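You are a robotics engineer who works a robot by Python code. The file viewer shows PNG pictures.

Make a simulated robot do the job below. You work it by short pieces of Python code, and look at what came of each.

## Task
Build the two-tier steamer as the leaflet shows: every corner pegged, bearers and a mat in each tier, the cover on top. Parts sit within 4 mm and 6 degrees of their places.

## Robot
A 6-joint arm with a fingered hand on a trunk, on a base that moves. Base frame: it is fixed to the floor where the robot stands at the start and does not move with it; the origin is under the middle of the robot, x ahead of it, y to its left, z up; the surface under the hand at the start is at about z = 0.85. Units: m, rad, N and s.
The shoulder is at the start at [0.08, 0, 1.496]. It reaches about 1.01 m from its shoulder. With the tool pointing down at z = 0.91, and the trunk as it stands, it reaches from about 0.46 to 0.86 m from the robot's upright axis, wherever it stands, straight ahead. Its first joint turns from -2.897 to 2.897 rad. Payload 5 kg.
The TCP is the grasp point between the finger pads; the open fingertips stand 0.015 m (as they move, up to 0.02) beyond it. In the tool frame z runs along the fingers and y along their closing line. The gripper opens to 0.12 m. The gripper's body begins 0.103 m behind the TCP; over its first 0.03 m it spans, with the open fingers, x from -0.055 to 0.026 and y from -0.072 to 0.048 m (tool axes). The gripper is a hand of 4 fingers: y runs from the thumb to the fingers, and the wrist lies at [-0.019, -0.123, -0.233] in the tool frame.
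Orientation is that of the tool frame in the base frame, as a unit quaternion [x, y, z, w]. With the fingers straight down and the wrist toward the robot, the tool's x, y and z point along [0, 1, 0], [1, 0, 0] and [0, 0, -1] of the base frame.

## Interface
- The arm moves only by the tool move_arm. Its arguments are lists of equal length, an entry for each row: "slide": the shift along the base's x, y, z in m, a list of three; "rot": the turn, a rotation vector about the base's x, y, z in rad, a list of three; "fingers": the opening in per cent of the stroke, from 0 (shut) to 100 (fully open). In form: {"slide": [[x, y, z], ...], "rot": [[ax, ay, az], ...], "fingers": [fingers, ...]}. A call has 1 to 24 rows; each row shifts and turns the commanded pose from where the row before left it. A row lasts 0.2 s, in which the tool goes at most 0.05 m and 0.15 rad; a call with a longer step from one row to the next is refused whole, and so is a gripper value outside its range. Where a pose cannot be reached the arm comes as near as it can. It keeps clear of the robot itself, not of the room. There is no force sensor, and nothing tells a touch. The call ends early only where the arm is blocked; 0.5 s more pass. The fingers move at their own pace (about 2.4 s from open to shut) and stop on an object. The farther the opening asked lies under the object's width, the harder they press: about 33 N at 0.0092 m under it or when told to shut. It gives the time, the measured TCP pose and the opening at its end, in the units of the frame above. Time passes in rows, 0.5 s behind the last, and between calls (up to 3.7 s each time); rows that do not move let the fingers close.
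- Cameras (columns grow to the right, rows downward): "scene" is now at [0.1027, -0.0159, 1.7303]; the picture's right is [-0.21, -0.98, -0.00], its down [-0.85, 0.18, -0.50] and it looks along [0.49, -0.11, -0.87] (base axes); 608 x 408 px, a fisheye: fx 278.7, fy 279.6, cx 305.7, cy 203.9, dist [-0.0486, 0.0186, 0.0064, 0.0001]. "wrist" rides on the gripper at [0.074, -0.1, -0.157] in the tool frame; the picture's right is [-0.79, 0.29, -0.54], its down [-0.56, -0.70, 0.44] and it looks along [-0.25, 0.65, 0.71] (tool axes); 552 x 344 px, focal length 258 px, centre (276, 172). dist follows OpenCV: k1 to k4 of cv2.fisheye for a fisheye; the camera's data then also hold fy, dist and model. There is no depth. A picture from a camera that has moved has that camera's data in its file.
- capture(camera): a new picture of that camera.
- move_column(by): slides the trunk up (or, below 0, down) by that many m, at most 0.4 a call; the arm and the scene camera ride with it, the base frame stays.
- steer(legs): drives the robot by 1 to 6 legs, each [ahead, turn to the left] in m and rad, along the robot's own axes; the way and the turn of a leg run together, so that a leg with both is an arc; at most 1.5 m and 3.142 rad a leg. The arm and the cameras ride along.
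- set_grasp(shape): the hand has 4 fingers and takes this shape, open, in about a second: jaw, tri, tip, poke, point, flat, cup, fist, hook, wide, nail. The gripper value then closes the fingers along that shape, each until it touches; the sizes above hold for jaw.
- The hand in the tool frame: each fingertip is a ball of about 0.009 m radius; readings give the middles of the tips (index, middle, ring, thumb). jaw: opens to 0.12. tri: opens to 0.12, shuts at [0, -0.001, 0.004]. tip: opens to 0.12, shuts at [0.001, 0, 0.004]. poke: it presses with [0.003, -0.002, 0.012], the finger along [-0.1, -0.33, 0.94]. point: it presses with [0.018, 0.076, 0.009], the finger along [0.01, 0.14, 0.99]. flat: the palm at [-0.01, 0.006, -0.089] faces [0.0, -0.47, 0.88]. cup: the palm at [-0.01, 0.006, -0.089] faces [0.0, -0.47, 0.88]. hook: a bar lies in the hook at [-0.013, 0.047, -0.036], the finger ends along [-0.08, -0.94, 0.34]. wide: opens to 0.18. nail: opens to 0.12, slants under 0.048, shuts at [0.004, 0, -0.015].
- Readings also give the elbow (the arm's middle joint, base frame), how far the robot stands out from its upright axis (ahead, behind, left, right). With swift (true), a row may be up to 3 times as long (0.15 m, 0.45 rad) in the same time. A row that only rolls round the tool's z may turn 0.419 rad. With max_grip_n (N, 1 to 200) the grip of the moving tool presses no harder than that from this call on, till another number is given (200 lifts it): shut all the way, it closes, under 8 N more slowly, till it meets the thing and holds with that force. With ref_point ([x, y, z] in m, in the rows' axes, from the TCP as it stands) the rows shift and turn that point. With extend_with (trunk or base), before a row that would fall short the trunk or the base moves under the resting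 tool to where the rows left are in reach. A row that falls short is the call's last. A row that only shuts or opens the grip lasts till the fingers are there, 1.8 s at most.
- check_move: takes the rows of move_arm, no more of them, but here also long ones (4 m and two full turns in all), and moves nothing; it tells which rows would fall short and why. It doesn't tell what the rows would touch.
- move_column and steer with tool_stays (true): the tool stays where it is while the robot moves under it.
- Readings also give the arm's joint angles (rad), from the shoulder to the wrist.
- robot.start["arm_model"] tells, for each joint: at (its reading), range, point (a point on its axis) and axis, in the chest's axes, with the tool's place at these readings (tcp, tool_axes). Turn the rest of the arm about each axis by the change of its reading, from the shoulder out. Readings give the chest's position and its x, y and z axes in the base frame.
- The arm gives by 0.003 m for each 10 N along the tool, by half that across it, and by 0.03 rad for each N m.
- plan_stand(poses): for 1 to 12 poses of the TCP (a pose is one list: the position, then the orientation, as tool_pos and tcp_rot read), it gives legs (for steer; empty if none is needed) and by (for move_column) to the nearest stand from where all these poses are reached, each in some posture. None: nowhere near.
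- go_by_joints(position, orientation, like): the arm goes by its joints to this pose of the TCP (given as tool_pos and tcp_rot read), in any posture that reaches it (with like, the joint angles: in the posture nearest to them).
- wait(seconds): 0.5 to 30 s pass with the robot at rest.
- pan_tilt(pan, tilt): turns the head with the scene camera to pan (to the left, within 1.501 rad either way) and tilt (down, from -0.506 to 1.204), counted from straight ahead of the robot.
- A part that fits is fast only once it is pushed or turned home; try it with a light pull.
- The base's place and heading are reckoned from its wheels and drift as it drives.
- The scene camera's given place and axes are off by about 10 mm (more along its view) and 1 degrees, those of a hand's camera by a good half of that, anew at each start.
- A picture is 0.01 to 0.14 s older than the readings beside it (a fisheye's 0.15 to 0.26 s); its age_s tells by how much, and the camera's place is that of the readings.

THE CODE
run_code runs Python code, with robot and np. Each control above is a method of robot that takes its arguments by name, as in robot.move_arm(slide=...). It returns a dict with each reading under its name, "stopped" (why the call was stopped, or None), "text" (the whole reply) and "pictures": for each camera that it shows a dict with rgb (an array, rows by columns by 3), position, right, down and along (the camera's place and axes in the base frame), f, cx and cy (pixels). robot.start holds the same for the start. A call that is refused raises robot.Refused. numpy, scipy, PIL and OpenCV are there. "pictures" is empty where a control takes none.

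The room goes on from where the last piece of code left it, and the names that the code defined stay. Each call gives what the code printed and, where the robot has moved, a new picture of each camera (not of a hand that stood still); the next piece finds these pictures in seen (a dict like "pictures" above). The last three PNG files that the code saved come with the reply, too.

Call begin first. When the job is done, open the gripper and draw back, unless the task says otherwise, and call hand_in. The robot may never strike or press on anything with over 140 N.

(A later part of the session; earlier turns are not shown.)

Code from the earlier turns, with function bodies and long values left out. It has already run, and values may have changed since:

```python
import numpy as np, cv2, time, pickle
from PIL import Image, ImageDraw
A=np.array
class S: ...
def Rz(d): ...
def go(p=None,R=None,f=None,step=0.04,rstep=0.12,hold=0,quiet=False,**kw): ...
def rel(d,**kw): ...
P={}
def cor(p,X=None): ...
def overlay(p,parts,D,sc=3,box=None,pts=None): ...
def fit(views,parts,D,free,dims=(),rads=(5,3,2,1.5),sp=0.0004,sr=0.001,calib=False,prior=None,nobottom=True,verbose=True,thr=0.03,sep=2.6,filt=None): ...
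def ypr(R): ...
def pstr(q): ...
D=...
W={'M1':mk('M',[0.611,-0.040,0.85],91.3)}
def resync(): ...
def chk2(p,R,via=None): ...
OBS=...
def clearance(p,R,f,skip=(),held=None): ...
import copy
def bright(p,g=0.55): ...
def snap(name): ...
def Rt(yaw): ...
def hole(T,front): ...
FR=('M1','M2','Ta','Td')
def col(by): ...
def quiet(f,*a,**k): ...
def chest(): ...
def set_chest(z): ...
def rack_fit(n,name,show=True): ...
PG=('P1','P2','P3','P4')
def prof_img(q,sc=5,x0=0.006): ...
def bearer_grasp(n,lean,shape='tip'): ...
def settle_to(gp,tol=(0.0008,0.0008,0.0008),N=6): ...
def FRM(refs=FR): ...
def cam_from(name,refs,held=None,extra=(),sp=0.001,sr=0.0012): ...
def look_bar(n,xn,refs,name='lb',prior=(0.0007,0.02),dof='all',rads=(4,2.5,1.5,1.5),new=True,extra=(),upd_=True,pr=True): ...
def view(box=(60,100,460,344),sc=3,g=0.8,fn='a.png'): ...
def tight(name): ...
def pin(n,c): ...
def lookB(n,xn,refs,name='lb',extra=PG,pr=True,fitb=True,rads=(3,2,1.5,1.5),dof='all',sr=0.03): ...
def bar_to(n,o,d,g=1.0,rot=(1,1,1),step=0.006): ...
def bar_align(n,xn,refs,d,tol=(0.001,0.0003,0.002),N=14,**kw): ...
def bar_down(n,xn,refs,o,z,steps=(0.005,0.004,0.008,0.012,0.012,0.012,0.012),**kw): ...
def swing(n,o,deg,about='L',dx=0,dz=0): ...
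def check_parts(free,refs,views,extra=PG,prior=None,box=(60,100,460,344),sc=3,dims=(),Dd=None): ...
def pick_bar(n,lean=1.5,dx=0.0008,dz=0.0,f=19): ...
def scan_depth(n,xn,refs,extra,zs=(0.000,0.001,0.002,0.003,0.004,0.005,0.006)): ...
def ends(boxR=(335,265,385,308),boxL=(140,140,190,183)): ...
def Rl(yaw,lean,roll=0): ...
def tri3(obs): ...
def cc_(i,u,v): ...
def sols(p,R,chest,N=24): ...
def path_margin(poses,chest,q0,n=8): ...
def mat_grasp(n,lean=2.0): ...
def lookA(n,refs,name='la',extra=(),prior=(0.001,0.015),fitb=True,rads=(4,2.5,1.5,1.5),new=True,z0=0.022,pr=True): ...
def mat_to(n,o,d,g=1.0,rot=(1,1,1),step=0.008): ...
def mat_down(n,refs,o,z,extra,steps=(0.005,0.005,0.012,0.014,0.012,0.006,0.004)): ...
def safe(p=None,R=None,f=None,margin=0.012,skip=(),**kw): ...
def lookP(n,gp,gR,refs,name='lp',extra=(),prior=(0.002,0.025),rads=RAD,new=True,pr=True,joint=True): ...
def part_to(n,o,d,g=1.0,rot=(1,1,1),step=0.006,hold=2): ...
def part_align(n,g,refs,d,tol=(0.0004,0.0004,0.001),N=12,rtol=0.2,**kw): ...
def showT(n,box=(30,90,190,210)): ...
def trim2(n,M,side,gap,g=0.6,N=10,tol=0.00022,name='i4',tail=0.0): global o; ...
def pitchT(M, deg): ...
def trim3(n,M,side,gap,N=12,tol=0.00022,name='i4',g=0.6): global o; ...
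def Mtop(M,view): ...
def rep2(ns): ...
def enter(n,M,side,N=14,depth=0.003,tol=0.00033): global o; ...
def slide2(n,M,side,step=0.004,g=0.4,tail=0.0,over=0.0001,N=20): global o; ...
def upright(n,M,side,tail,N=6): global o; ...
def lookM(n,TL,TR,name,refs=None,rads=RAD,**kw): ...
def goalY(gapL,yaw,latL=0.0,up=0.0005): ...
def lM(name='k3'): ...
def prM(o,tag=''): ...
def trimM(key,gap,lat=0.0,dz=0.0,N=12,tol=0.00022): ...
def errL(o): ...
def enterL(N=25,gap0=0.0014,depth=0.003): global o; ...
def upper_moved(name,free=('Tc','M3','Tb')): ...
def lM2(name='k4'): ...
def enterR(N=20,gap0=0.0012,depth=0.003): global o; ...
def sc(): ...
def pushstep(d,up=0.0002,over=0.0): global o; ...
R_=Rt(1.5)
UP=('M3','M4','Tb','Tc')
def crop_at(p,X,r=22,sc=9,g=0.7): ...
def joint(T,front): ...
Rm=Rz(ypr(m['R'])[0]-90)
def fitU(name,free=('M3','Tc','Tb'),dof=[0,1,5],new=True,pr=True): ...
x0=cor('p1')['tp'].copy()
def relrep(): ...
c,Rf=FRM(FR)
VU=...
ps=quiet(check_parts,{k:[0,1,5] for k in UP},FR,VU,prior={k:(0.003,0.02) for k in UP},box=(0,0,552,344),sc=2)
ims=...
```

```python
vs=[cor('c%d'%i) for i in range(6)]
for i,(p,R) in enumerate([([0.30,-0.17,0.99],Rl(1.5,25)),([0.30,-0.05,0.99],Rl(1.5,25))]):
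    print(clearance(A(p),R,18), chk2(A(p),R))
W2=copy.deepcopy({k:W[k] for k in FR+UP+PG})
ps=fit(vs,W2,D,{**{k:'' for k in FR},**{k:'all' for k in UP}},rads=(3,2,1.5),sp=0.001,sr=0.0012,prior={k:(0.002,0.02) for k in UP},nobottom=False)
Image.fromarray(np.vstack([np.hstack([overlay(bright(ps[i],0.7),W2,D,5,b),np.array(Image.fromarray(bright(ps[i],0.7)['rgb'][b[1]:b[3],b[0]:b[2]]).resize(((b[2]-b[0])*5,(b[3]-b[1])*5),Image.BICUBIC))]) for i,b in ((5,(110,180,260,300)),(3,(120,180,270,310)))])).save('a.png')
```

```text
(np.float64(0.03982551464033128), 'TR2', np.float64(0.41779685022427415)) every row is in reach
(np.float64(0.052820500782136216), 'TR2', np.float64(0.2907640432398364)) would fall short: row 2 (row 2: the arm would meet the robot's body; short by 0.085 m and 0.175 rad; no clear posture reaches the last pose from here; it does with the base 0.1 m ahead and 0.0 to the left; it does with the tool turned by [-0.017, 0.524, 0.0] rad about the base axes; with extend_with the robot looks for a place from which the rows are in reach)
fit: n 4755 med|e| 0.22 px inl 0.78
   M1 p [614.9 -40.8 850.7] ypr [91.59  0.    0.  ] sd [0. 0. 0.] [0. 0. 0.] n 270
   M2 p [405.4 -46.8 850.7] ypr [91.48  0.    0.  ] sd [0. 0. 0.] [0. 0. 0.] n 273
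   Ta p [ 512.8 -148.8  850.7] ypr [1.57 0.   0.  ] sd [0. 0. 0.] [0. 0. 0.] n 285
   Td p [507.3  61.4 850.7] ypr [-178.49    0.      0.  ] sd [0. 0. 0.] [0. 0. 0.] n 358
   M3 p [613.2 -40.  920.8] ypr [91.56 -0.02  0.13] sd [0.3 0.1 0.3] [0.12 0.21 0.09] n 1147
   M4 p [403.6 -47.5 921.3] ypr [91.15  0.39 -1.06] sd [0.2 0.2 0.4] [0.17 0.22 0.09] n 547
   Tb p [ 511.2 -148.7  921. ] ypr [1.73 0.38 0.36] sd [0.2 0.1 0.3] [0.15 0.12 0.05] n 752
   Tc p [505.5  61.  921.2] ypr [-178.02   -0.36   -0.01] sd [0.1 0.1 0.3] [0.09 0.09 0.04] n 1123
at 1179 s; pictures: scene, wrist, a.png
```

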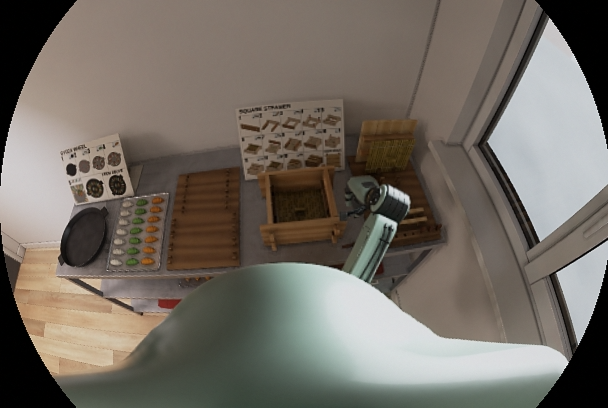

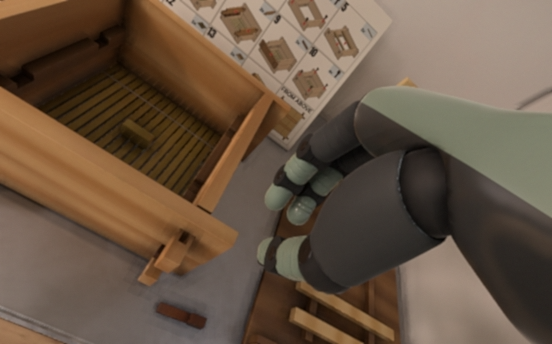

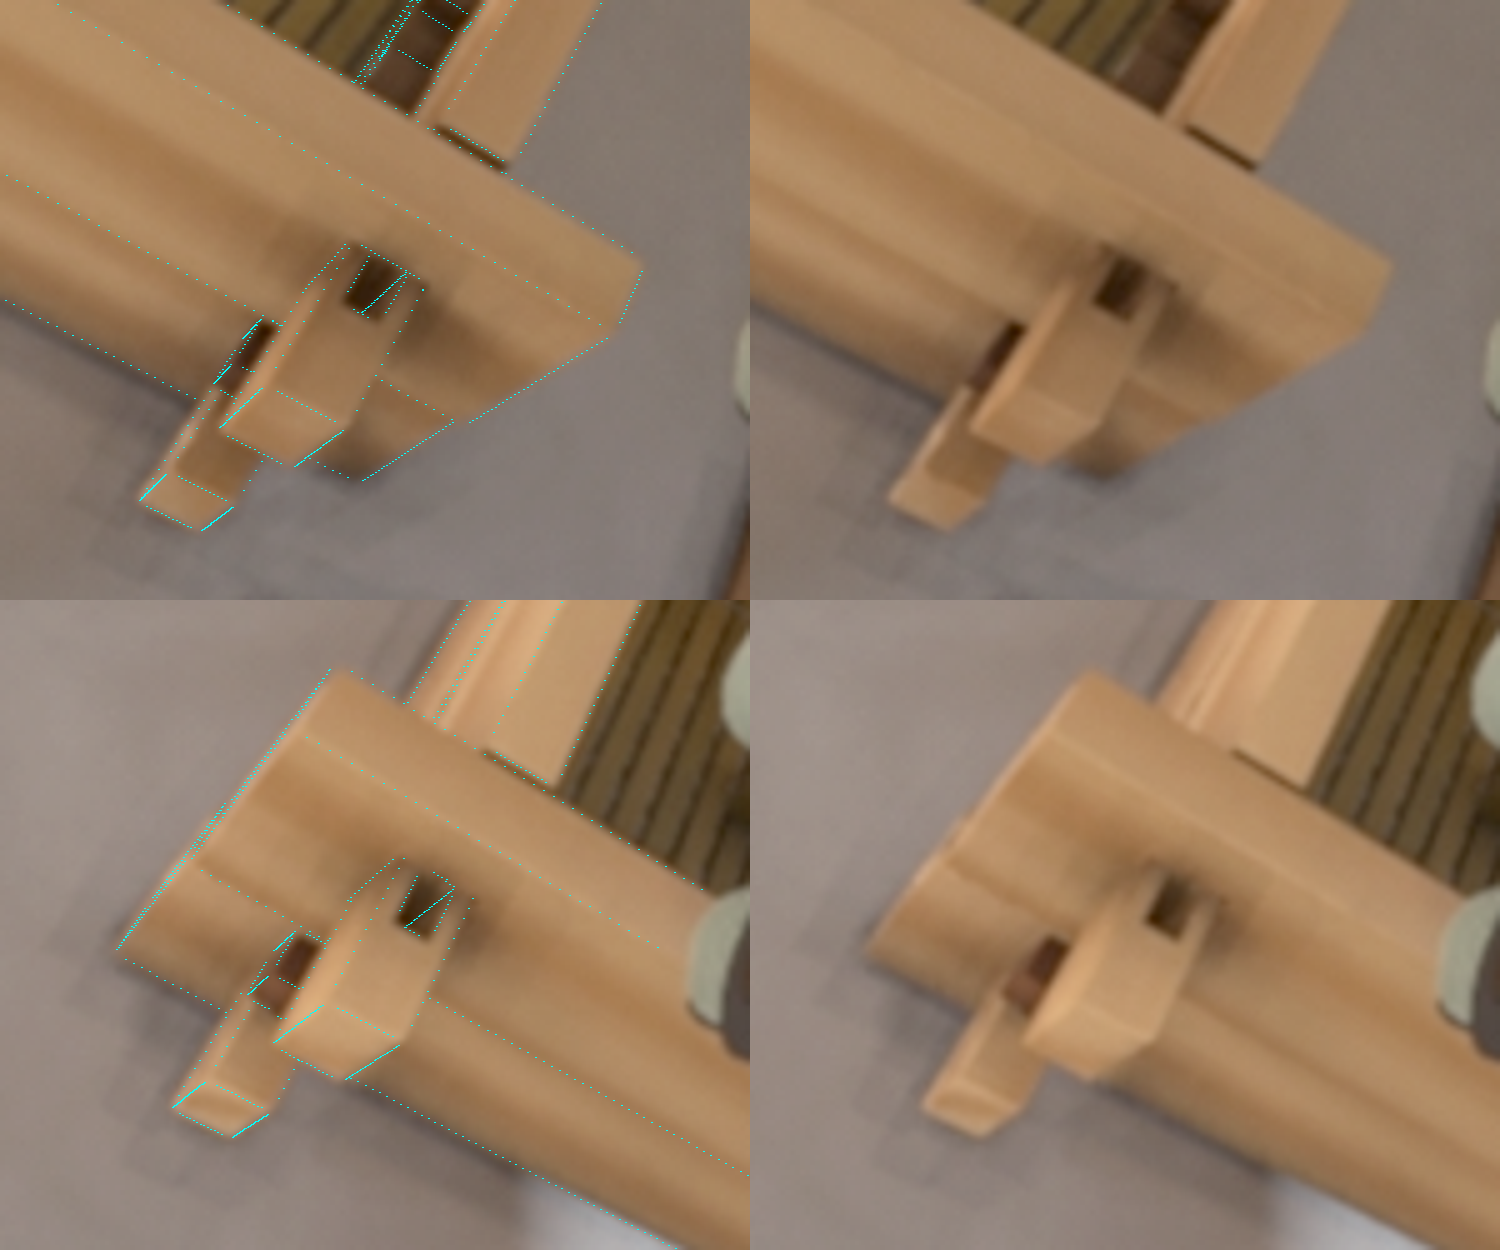

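```python
m=W['M4']; Rm=Rz(ypr(m['R'])[0]-90); Rg=Rt(ypr(m['R'])[0]-90)
go(f=30,hold=3,quiet=True); print(S.ft,S.w)
ty=-S.ft[3,1]-0.009
pg=m['p']+Rm@A([-0.007-0.004+ty,0,0.050]); print(pg,ty)
safe(pg+[0,0,0.065],Rg,hold=1,quiet=True); safe(pg+[0,0,0.04],Rg,hold=2,quiet=True,skip=('M4','M2'))
def rel4():
    c,Rf=FRM(FR); g=-(Rf.T@(W['M4']['p']+W['M4']['R']@A([0.105,0,0.07])-W['Tc']['p']))[0]-0.105
    t=((S.tp+S.tR@S.ft[3]-W['M4']['p'])@Rf)
    print('      gap M4-Tc %.2f'%(g*1e3),'thumb-M4 %.1f'%(t[0]*1e3+16),'z %.1f'%(t[2]*1e3),S.ft[3,1])
fitU('p2',free=('M4','Tc')); rel4()
col(-0.02); col(-0.02); fitU('p2',free=('M4','Tc')); rel4()
for i in range(2):
    go(S.cp+Rm@A([0.0015,0,0]),step=0.001,hold=1,quiet=True); fitU('p2',free=('M4','Tc')); rel4()
view(box=(60,60,440,344))
```

```text
[[ 0.0112  0.0273  0.0042]
 [-0.0126  0.0271  0.0049]
 [-0.0325 -0.0077 -0.0651]
 [ 0.0006 -0.0283  0.0042]] 0.0346
[ 0.411  -0.0475  0.9707] 0.019299999999999998
   M4 [-107.4   -1.3] -0.22; Tc [ -1.2 104.9] 0.42; tips [-87.3 -87.5] dcam [-1.1 -1.  -1.2]
      gap M4-Tc 0.86 thumb-M4 -3.4 z 82.7 -0.0283
   M4 [-107.5   -1.3] -0.14; Tc [ -1.2 104.9] 0.48; tips [-86.7 -86.9] dcam [-0.5 -1.4 -0.7]
      gap M4-Tc 1.07 thumb-M4 -2.7 z 42.7 -0.0283
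   M4 [-107.4   -1.3] -0.14; Tc [ -1.  104.9] 0.44; tips [-85.8 -86. ] dcam [-0.  -1.  -0.6]
      gap M4-Tc 1.12 thumb-M4 -1.9 z 42.4 -0.0283
   M4 [-105.9   -1.3] -0.21; Tc [ -0.8 104.8] 0.43; tips [-83.8 -84. ] dcam [-0.8 -1.2 -0.9]
      gap M4-Tc -0.25 thumb-M4 -1.4 z 42.1 -0.0283
at 1186 s; pictures: scene, wrist, a.png
```

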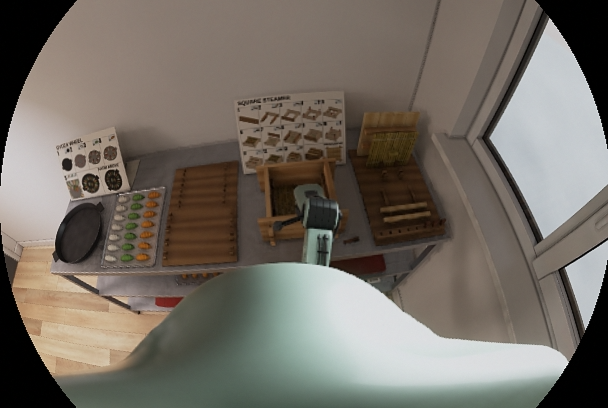

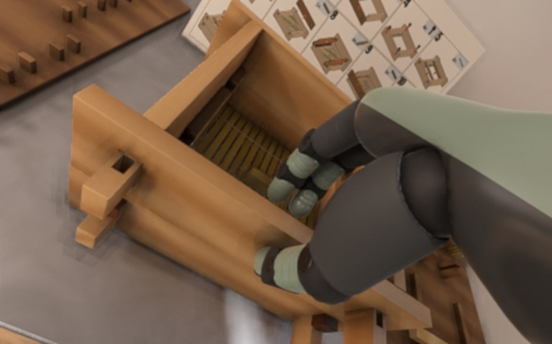

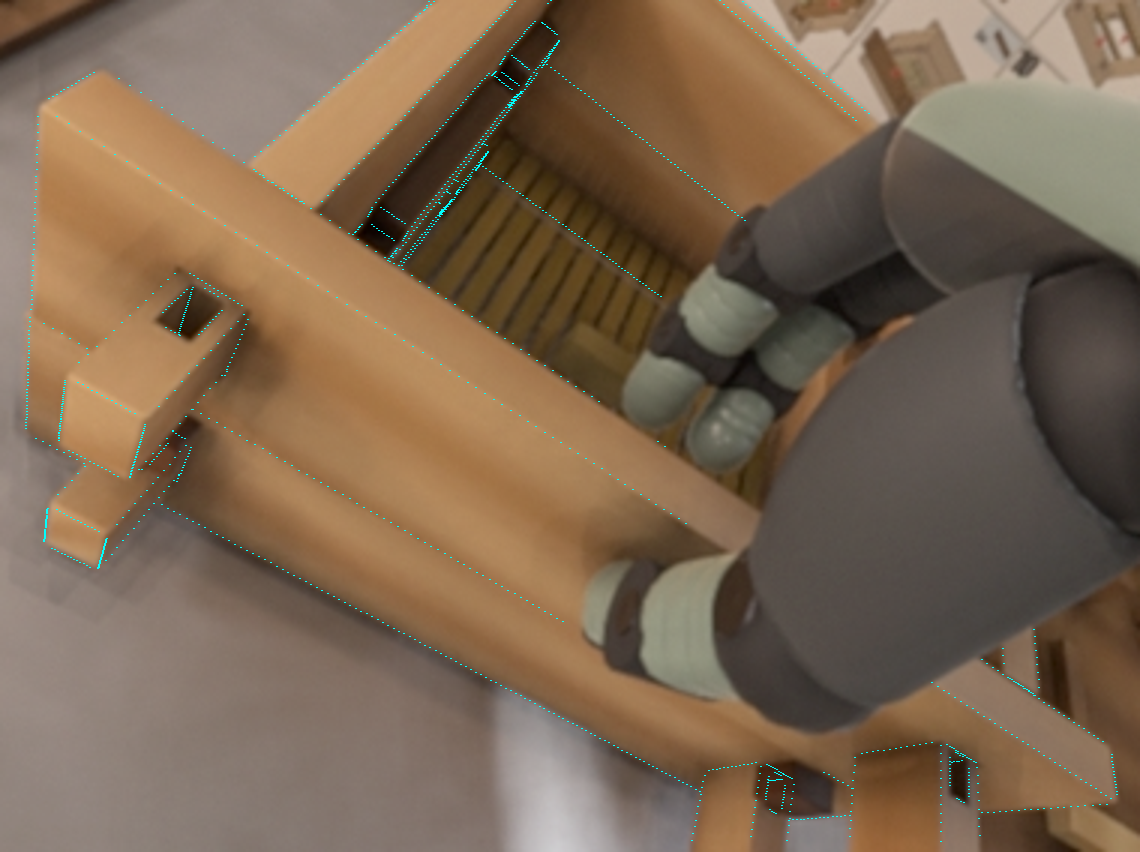

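```python
go(S.cp+Rm@A([-0.005,0,0]),step=0.001,hold=1,quiet=True); fitU('p2',free=('M4','Tc')); rel4()
col(0.02); rel([0,0,0.045],step=0.01,hold=1,quiet=True); go(f=18,hold=1,quiet=True)
def verifyU():
    global ps
    ps=quiet(check_parts,{k:[0,1,5] for k in UP},FR,VU,prior={k:(0.003,0.02) for k in UP},box=(0,0,552,344),sc=2)
    print(np.median(abs(fit.e))); rep2(UP)
    ims=[crop_at(ps[4],joint('Tc',1)),crop_at(ps[3],joint('Tc',1)),crop_at(ps[5],joint('Tb',1)),crop_at(ps[4],hole('Tc',1)),
     crop_at(ps[1],joint('Tc',0)),crop_at(ps[0],joint('Tb',0)),crop_at(ps[3],hole('Tc',1)),crop_at(ps[5],hole('Tb',1))]
    Image.fromarray(np.vstack([np.hstack(ims[:4]),np.hstack(ims[4:])])).save('a.png')
verifyU()
```

```text
M4 [-107.1   -1.4] -0.11; Tc [ -1.  104.8] 0.43; tips [-89.2 -89.4] dcam [-0.6 -0.5 -1.1]
      gap M4-Tc 0.90 thumb-M4 -5.6 z 42.1 -0.0283
0.2105621909050137
   M3 [103.81   0.96  70.  ] yaw -0.00
   M4 [-107.17   -1.27   70.  ] yaw -0.07
   Tb [  -1.1  -105.39   70.  ] yaw 0.38
   Tc [ -1.06 104.97  70.  ] yaw 0.39
at 1201 s; pictures: scene, wrist, a.png
```

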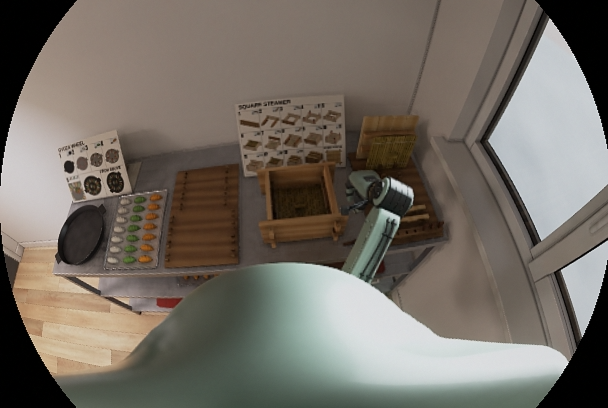

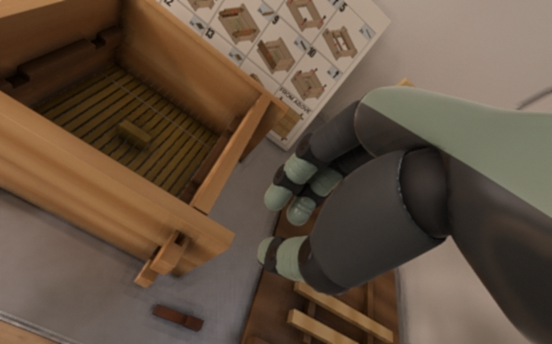

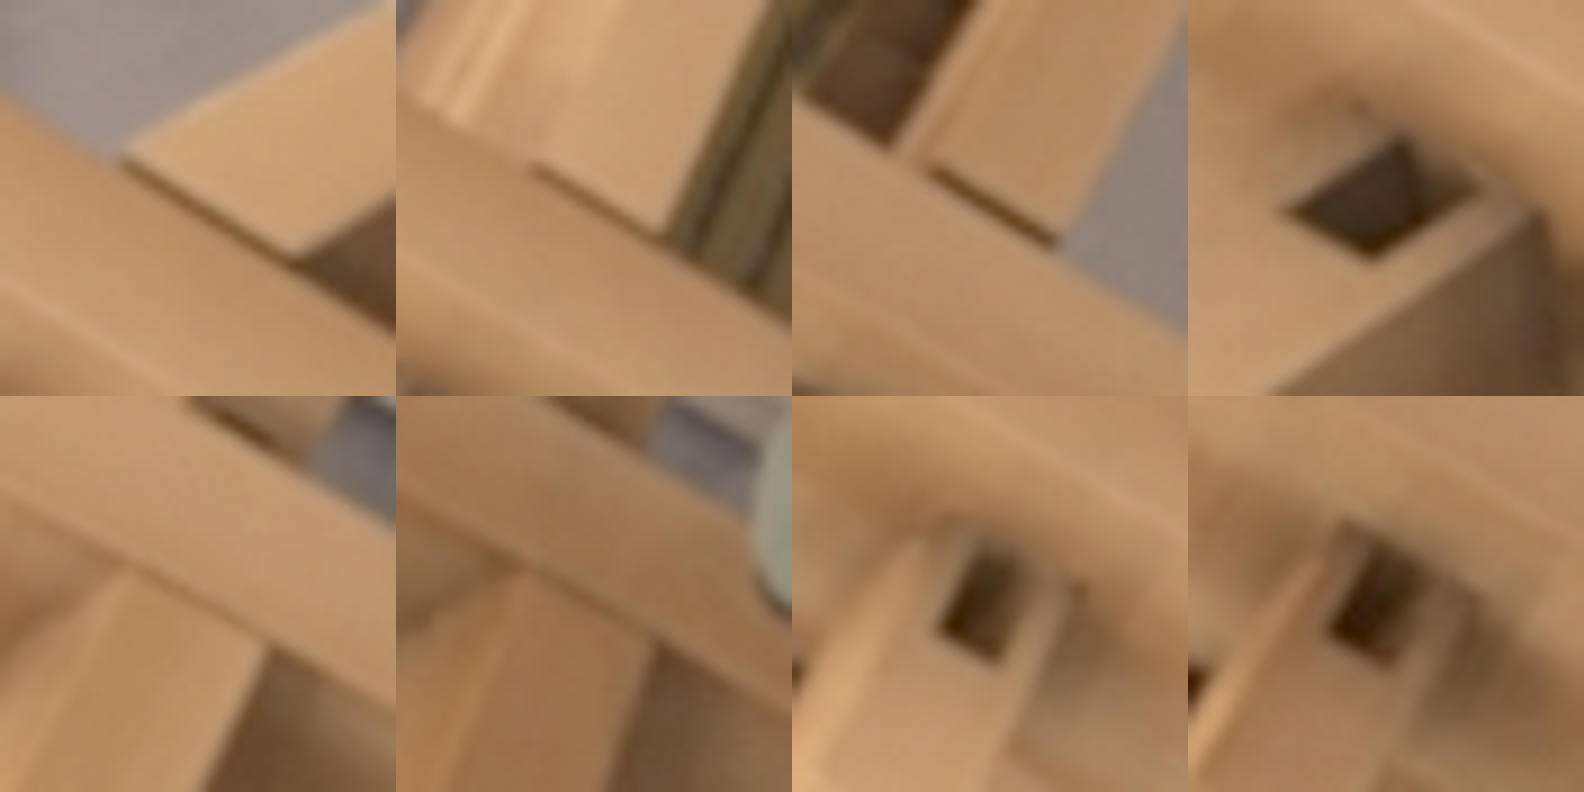

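```python
set_chest(1.54); go(hold=2,quiet=True); col(-0.004); resync()
safe(A([0.41,0.05,1.05]),R_,quiet=True)
for yaw,p in ((-70,[0.374,0.14,0.97]),(-60,[0.39,0.15,0.97]),(-90,[0.335,0.13,0.95])):
    print(yaw,clearance(A(p),Rt(yaw),18),chk2(A(p)+[0,0,0.08],Rt(yaw)),chk2(A(p),Rt(yaw)))
```

```text
chest [-0.1199, 0.0005, 1.5399] elbow [0.0182, -0.04, 1.137]
t 1203.2 p [ 0.4117 -0.2012  1.0383] err mm [ 1.7 -1.2 -1.7] rot err deg [ 0.12  0.08 -0.04] w 0.0206
-70 (np.float64(0.007437170739367642), 'M4', np.float64(0.04238166550315481)) would fall short: row 5 (row 5: joint 5 at its end (1 is at the shoulder); short by 0.015 m and 0.175 rad; no clear posture reaches the last pose from here; it does with the base -0.1 m ahead and 0.0 to the left; it does with the tool turned by [0.244, -0.105, 0.017] rad about the base axes; with extend_with the robot looks for a place from which the rows are in reach) every row is in reach
-60 (np.float64(0.009653888483561001), 'M4', np.float64(0.15203954666317476)) every row is in reach every row is in reach
-90 (np.float64(0.022265846111314932), 'TL2', np.float64(-0.12834919760314056)) would fall short: row 6, 7 (row 6: joint 5 at its end (1 is at the shoulder); short by 0.018 m and 0.262 rad; no clear posture reaches the last pose from here; it does with the base -0.2 m ahead and 0.0 to the left; it does with the tool turned by [0.367, -0.367, 0.017] rad about the base axes; with extend_with the robot looks for a place from which the rows are in reach) would fall short: row 6, 7 (row 6: joint 5 at its end (1 is at the shoulder); short by 0.004 m and 0.052 rad; no clear posture reaches the last pose from here; it does with the base -0.1 m ahead and 0.0 to the left; it does with the tool turned by [0.192, -0.192, 0.017] rad about the base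 axes; with extend_with the robot looks for a place from which the rows are in reach)
at 1206 s; pictures: scene, wrist
```

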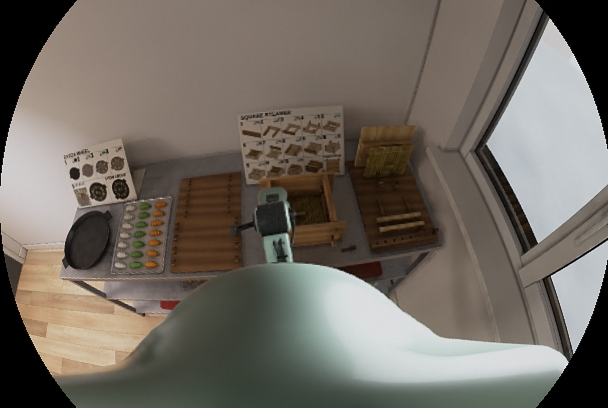

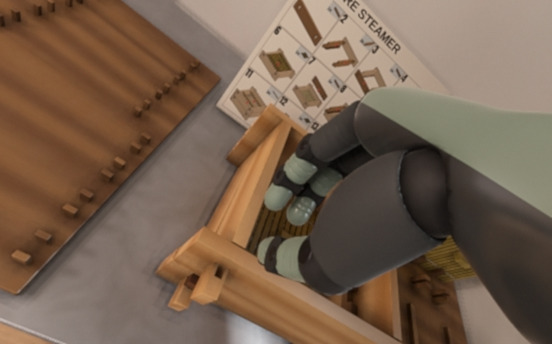

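```python
m=W['M4']; y4=ypr(m['R'])[0]-90; Rm=Rz(y4); Rg=Rl(y4,7)
safe(A([0.42,-0.047,1.05]),Rg,f=36,hold=3,quiet=True); print(S.ft,S.w)
pg=m['p']+Rm@A([-0.007-0.009-0.004,0,0.022])-Rg@S.ft[3]; print(pg,chk2(pg,Rg))
safe(pg+[0,0,0.068],Rg,hold=2,quiet=True,skip=('M4','M2'))
fitU('p2',free=('M4','Tc')); rel4()
col(-0.022); col(-0.022); fitU('p2',free=('M4','Tc')); rel4(); col(-0.022); fitU('p2',free=('M4','Tc')); rel4()
view(box=(60,60,440,344))
```

```text
[[ 0.0114  0.031   0.0054]
 [-0.0115  0.0297  0.005 ]
 [-0.0325 -0.0077 -0.0651]
 [ 0.0003 -0.033   0.003 ]] 0.0407
[ 0.4153 -0.0478  0.9497] every row is in reach
   M4 [-107.2   -1.5] -0.17; Tc [ -1.3 104.8] 0.43; tips [-80.4 -81.7] dcam [-1.1 -1.4 -0.5]
      gap M4-Tc 0.56 thumb-M4 -5.0 z 88.5 -0.033
   M4 [-107.    -1.3] -0.17; Tc [ -0.8 104.7] 0.36; tips [-80.2 -81.5] dcam [-0.9 -1.  -1.1]
      gap M4-Tc 0.87 thumb-M4 -5.0 z 45.1 -0.033
   M4 [-107.    -1.3] -0.22; Tc [ -0.4 104.8] 0.38; tips [-80.1 -81.4] dcam [-1.4 -0.8 -1. ]
      gap M4-Tc 1.18 thumb-M4 -4.8 z 24.7 -0.033
at 1211 s; pictures: scene, wrist, a.png
```

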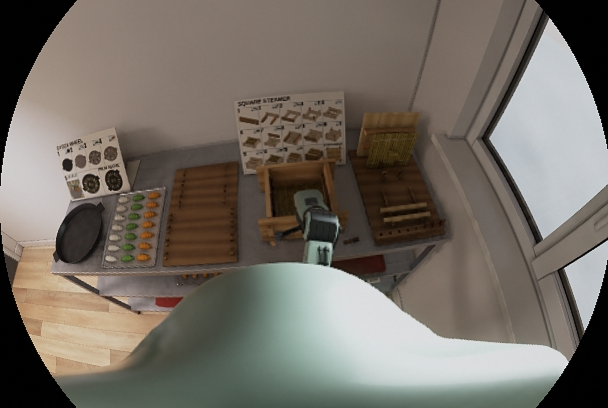

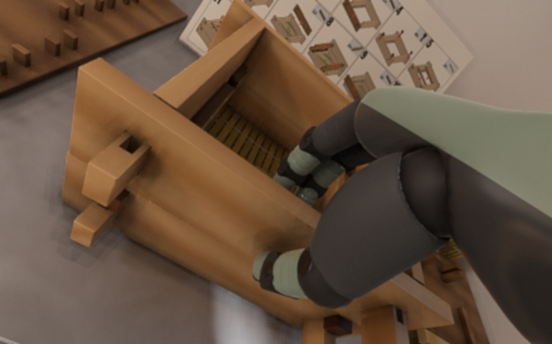

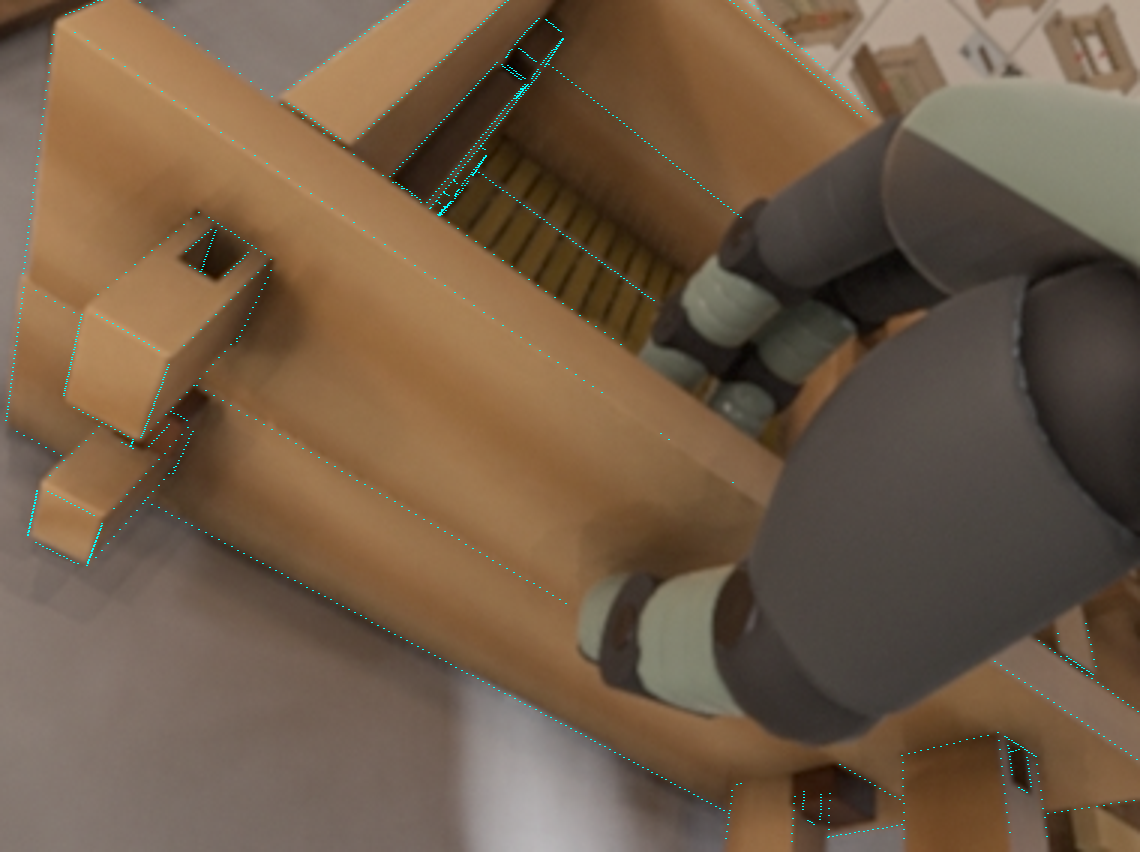

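```python
def xof(k): c,Rf=FRM(FR); return (Rf.T@(W[k]['p']-c))[0]
x00=xof('Tc')
for i in range(9):
    go(S.cp+Rm@A([0.0014 if i<2 else 0.0007,0,0]),step=0.001,hold=1,quiet=True); fitU('p2',free=('M4','Tc','M3')); rel4()
    if xof('Tc')>x00+0.0008: break
go(S.cp+Rm@A([-0.005,0,0]),step=0.001,hold=1,quiet=True); fitU('p2',free=('M4','Tc','M3')); rel4()
view(box=(60,20,440,344))
```

```text
M4 [-106.2   -1.2] -0.26; Tc [ -0.6 104.7] 0.30; M3 [101.9  -0.2] 0.09; tips [-79.2 -80.6] dcam [-0.7 -0.3 -1.5]
      gap M4-Tc 0.18 thumb-M4 -4.8 z 24.4 -0.033
   M4 [-105.8   -1.2] -0.25; Tc [ -0.5 104.6] 0.37; M3 [102.2   0.7] 0.05; tips [-78.8 -80.1] dcam [-0.6 -0.5 -1.6]
      gap M4-Tc -0.17 thumb-M4 -4.8 z 24.4 -0.033
   M4 [-105.2   -1.4] -0.03; Tc [ -0.2 104.8] 0.43; M3 [102.7   0. ] 0.06; tips [-78.3 -79.6] dcam [-0.7 -1.2 -0.9]
      gap M4-Tc -0.01 thumb-M4 -4.9 z 24.5 -0.033
   M4 [-105.3   -1.4] -0.10; Tc [ -0.1 104.7] 0.36; M3 [103.   -0.1] 0.06; tips [-78.  -79.3] dcam [-0.4 -1.5 -0.7]
      gap M4-Tc 0.00 thumb-M4 -4.5 z 24.7 -0.033
   M4 [-104.9   -1.3] -0.11; Tc [  0.3 104.6] 0.29; M3 [103.1  -0.3] 0.06; tips [-77.2 -78.5] dcam [-0.8 -0.7 -1.1]
      gap M4-Tc -0.02 thumb-M4 -4.1 z 24.4 -0.033
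   M4 [-103.9   -1.2] -0.14; Tc [  1.2 104.7] 0.33; M3 [103.9   0.9] 0.01; tips [-75.5 -76.8] dcam [-1.1 -1.2 -0.8]
      gap M4-Tc -0.12 thumb-M4 -3.4 z 24.6 -0.033
   M4 [-107.2   -1.3] -0.17; Tc [  1.  104.6] 0.35; M3 [104.5   0.2] -0.02; tips [-80.4 -81.7] dcam [-0.8 -0.5 -2. ]
      gap M4-Tc 2.84 thumb-M4 -4.9 z 25.3 -0.033
at 1216 s; pictures: scene, wrist, a.png
```

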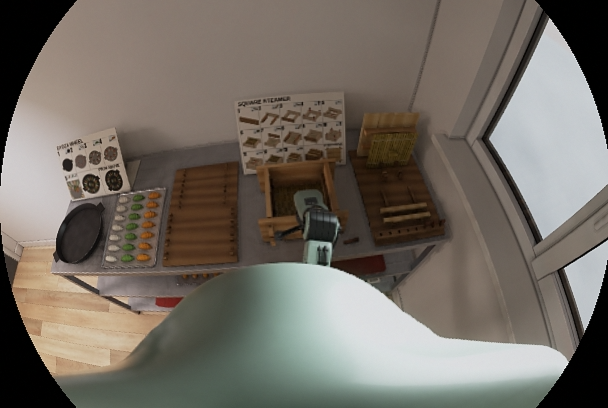

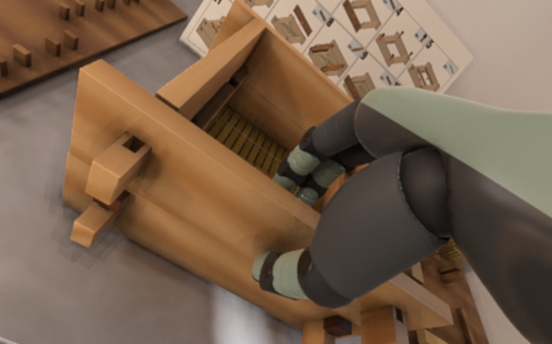

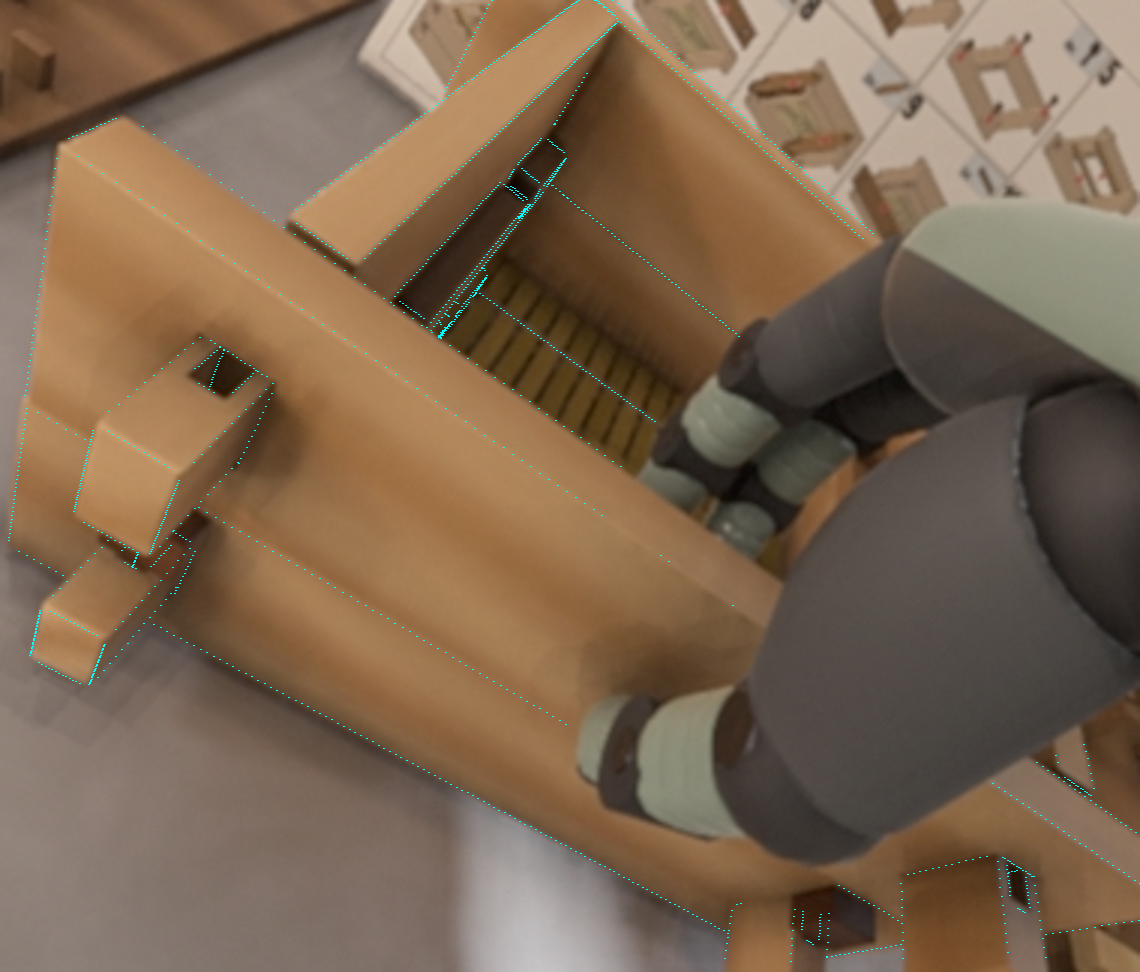

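```python
go(S.cp+Rm@A([-0.003,0,0]),step=0.001,hold=1,quiet=True); col(0.03); col(0.04)
Rg=Rl(y4,13); m=W['M4']
safe(A([0.405,-0.047,1.03]),Rg,f=20,hold=3,quiet=True,skip=('M4','M2')); print(S.ft,S.w)
pg=m['p']+Rm@A([-0.007-0.009-0.005,0,0.022])-Rg@S.ft[3]; print(pg,chk2(pg,Rg))
safe(pg+[0,0,0.068],Rg,hold=2,quiet=True,skip=('M4','M2'))
fitU('p2',free=('M4','Tc')); rel4(); print(((S.tp+S.ft[[0,1]]@S.tR.T-W['M4']['p'])@Rm)*1e3)
```

```text
[[ 0.0112  0.0212  0.0055]
 [-0.012   0.0208  0.0038]
 [-0.0329 -0.0087 -0.0656]
 [ 0.0007 -0.0237  0.0038]] 0.0247
[ 0.4042 -0.0485  0.9517] every row is in reach
   M4 [-105.4   -1.5] 0.02; Tc [  0.3 104.5] 0.32; tips [-102.3 -103. ] dcam [ 0.2 -1.3 -0.8]
      gap M4-Tc 0.67 thumb-M4 -7.6 z 86.8 -0.0225
[[ 19.1046   9.3719  95.8054]
 [ 18.4318 -13.8337  97.335 ]]
at 1221 s; pictures: scene, wrist
```

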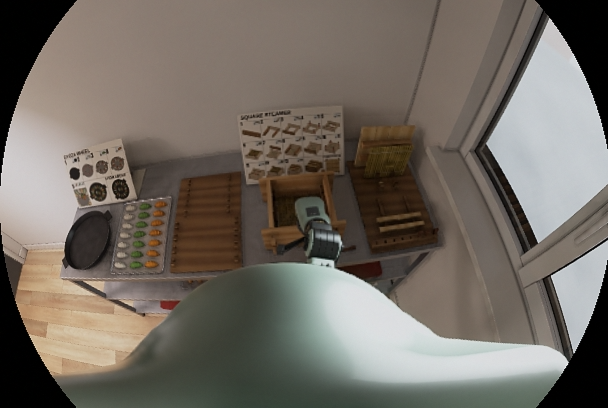

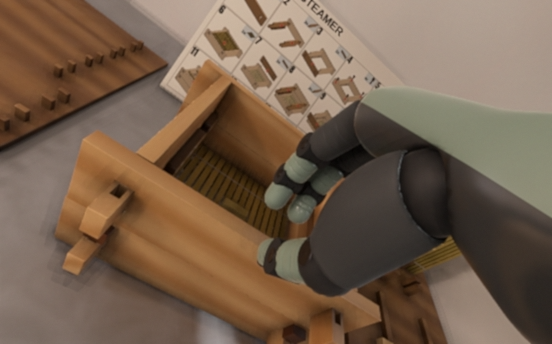

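```python
rel([0,0,0.03],step=0.01,hold=1,quiet=True); safe(A([0.45,-0.05,1.05]),R_,f=18,quiet=True)
set_chest(1.51); go(hold=2,quiet=True); col(-0.004); resync()
c,Rf=FRM(FR)
for k,x in (('M3',0.105),('Tb',0),('Tc',0)):
    d=Rf.T@(W[k]['p']-c); d[0]=x+0.0003; W[k]['p']=c+Rf@d
verifyU()
```

```text
chest [-0.1194, -0.0002, 1.5128] elbow [0.0264, -0.0112, 1.1094]
t 1224.7 p [ 0.448  -0.0484  1.0503] err mm [-2.   1.6  0.3] rot err deg [-0.04 -0.08  0.2 ] w 0.0233
0.23309083472565983
   M3 [105.18   1.01  70.  ] yaw -0.04
   M4 [-105.08   -1.28   70.  ] yaw 0.19
   Tb [   0.01 -105.22   70.  ] yaw 0.39
   Tc [  0.36 104.98  70.  ] yaw 0.34
at 1235 s; pictures: scene, wrist, a.png
```

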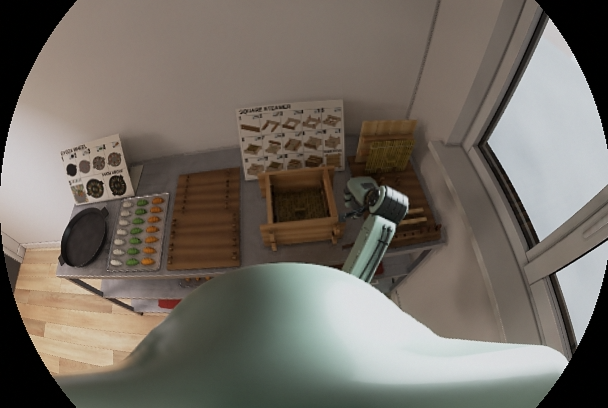

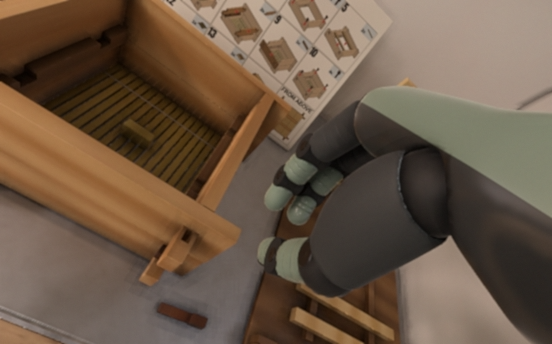

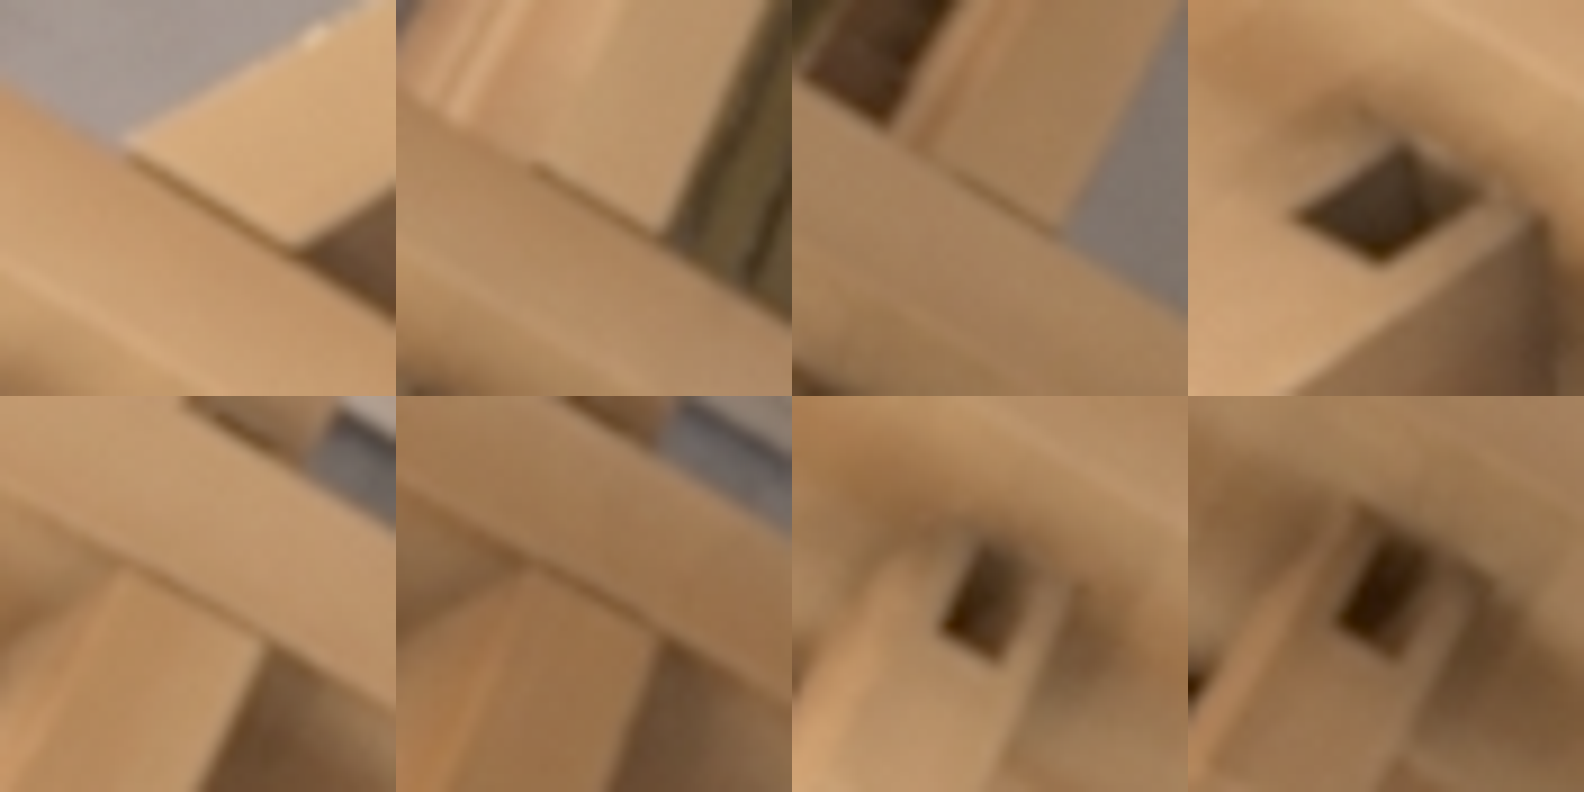

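```python
for k in ('P5','P6','P7','P0'): print(k,pstr(W[k]))
print({k:np.round(v,3).tolist() for k,v in OBS.items()})
for n in ('P5','P6','P7'):
    for ro in (0,8,15,25,35,45):
        Rg=Rl(1.42,0,-ro); pg=W[n]['p']+[0,0,D['PL']-0.008]+Rg@A([0,0,-0.004])
        c=clearance(pg,Rg,18,skip=('pegs','table','rplate')); c2=clearance(pg+[0,0,0.04],Rg,18,skip=('pegs','table','rplate'))
        s=sols(pg,Rg,1.42,N=4) if ro in (0,35) else ''
        print(n,ro,'%.3f %s | %.3f %s'%(c[0],c[1],c2[0],c2[1]))
```

```text
P5 p [ 373.  -481.4  861.8] ypr [91.42  0.    0.  ]
P6 p [ 373.9 -516.4  861.8] ypr [91.42  0.    0.  ]
P7 p [ 374.8 -551.5  861.8] ypr [91.42  0.    0.  ]
P0 p [ 364.1 -180.2  853. ] ypr [-79.36  80.29   6.79]
{'table': [[0.31, -0.58, 0.0], [0.9, 1.15, 0.851]], 'wall': [[0.9, -2.0, 0.0], [1.5, 2.0, 3.0]], 'rwall': [[-1.0, -1.5, 0.0], [1.5, -0.6, 1.085]], 'sill': [[-1.0, -1.0, 1.052], [0.66, -0.55, 1.088]], 'window': [[-1.0, -1.5, 0.0], [1.5, -0.7, 3.0]], 'rwall2': [[0.6, -1.5, 0.0], [1.5, -0.59, 3.0]], 'mat2': [[0.655, -0.518, 0.85], [0.692, -0.325, 1.052]], 'cover': [[0.715, -0.538, 0.85], [0.765, -0.3, 1.097]], 'M1': [[0.6, -0.184, 0.85], [0.626, 0.1, 0.922]], 'pegs': [[0.355, -0.56, 0.85], [0.385, -0.29, 0.922]], 'tray': [[0.3, 0.49, 0.85], [0.65, 1.1, 0.89]], 'pizzaleaf': [[0.58, 0.68, 0.85], [0.9, 1.1, 1.12]], 'TR': [[0.37, -0.16, 0.85], [0.655, -0.125, 0.922]], 'lplate': [[0.35, 0.19, 0.85], [0.78, 0.485, 0.878]], 'TL': [[0.364, 0.04, 0.85], [0.65, 0.072, 0.922]], 'M2': [[0.39, -0.19, 0.85], [0.415, 0.1, 0.922]], 'studs1': [[0.595, -0.48, 0.85], [0.645, -0.37, 0.895]], 'M3': [[0.604, -0.184, 0.85], [0.626, 0.1, 0.992]], 'TR2': [[0.37, -0.16, 0.85], [0.655, -0.125, 0.992]], 'TL2': [[0.364, 0.04, 0.85], [0.65, 0.072, 0.992]], 'M4': [[0.393, -0.19, 0.85], [0.418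, 0.1, 0.992]]}
P5 0 0.003 sill | 0.005 sill
P5 8 0.025 sill | 0.023 sill
P5 15 0.042 sill | 0.038 sill
P5 25 0.062 sill | 0.058 sill
P5 35 0.080 rwall | 0.069 sill
P5 45 0.083 rwall | 0.076 sill
P6 0 -0.032 sill | -0.029 sill
P6 8 -0.010 sill | -0.012 sill
P6 15 0.008 sill | 0.003 sill
P6 25 0.030 sill | 0.023 sill
P6 35 0.045 rwall | 0.041 sill
P6 45 0.048 rwall | 0.048 rwall
P7 0 -0.055 sill | -0.042 sill
P7 8 -0.045 sill | -0.045 sill
P7 15 -0.026 sill | -0.032 sill
P7 25 -0.002 sill | -0.012 sill
P7 35 0.010 rwall | 0.008 sill
P7 45 0.013 rwall | 0.013 rwall
at 1235 s; pictures: none, as the robot has not moved
```

```python
def peg_views(n,Rg,depth=0.007,views=([-0.012,0.012,-0.024],[-0.008,0.016,-0.02]),margin=0.008):
    pg=W[n]['p']+[0,0,D['PL']-depth]+Rg@A([0.0,0.0012,-0.004]); res=[]; ims=[]
    for d in views:
        safe(pg+Rg@A(d),Rg,f=18,hold=2,skip=('pegs',),quiet=True,max_grip_n=2.5,margin=margin); snap('u1'); res.append(rack_fit(n,'u1',show=True)); ims.append(np.array(Image.open('a.png')))
    Image.fromarray(np.hstack(ims)).save('a.png'); return res
Rg=Rl(1.42,0,-10)
safe(A([0.40,-0.30,1.03]),Rg,f=18,quiet=True); safe(A([0.385,-0.40,0.98]),Rg,quiet=True)
set_chest(1.43); go(hold=2,quiet=True); col(-0.004); resync()
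safe(A([0.385,-0.47,0.96]),Rg,quiet=True,skip=('pegs',)); print(S.r['text'][-600:])
res=peg_views('P5',Rg)
```

```text
(aim offset [-2.4  4.5 -4. ] mm, no stop)
chest [-0.12, 0.0002, 1.43] elbow [0.0736, -0.1423, 1.0627]
t 1239.9 p [ 0.3844 -0.4002  0.98  ] err mm [-0.6 -0.2  0. ] rot err deg [-0.06 -0.04 -0.03] w 0.0233
063]
grip_width: 0.0233
shape: tri
fingertips: [[0.011, 0.0195, 0.0053], [-0.0117, 0.0199, 0.0038], [-0.0331, -0.0082, -0.0652], [0.0, -0.0215, 0.0026]]
joint angles: [0.977, 0.473, 0.0, 1.538, 0.449, -1.506, -0.969]
elbow: [0.0825, -0.1842, 1.0805]
joints allow a turn about the tool's z of: [2.967, -1.745]
trunk travel left (down, up): [-0.704, 0.136]
robot x, y, heading: [-0.1151, -0.0002, 0.0]
stands out: [0.576, 0.296, 0.338, 0.516]
chest position: [-0.1205, -0.0003, 1.4249]
chest axes: [[1.0, 0.0018, 0.0001], [-0.0018, 1.0, 0.0001], [-0.0001, -0.0001, 1.0]]
head pan, tilt: [-0.099, 0.998]
   rack fit med 0.29 n 40 shift [0.09 0.67 0.  ] yaw 91.4
   rack fit med 0.20 n 49 shift [ 0.52 -2.64  0.  ] yaw 92.2
at 1244 s; pictures: scene, wrist, a.png
```

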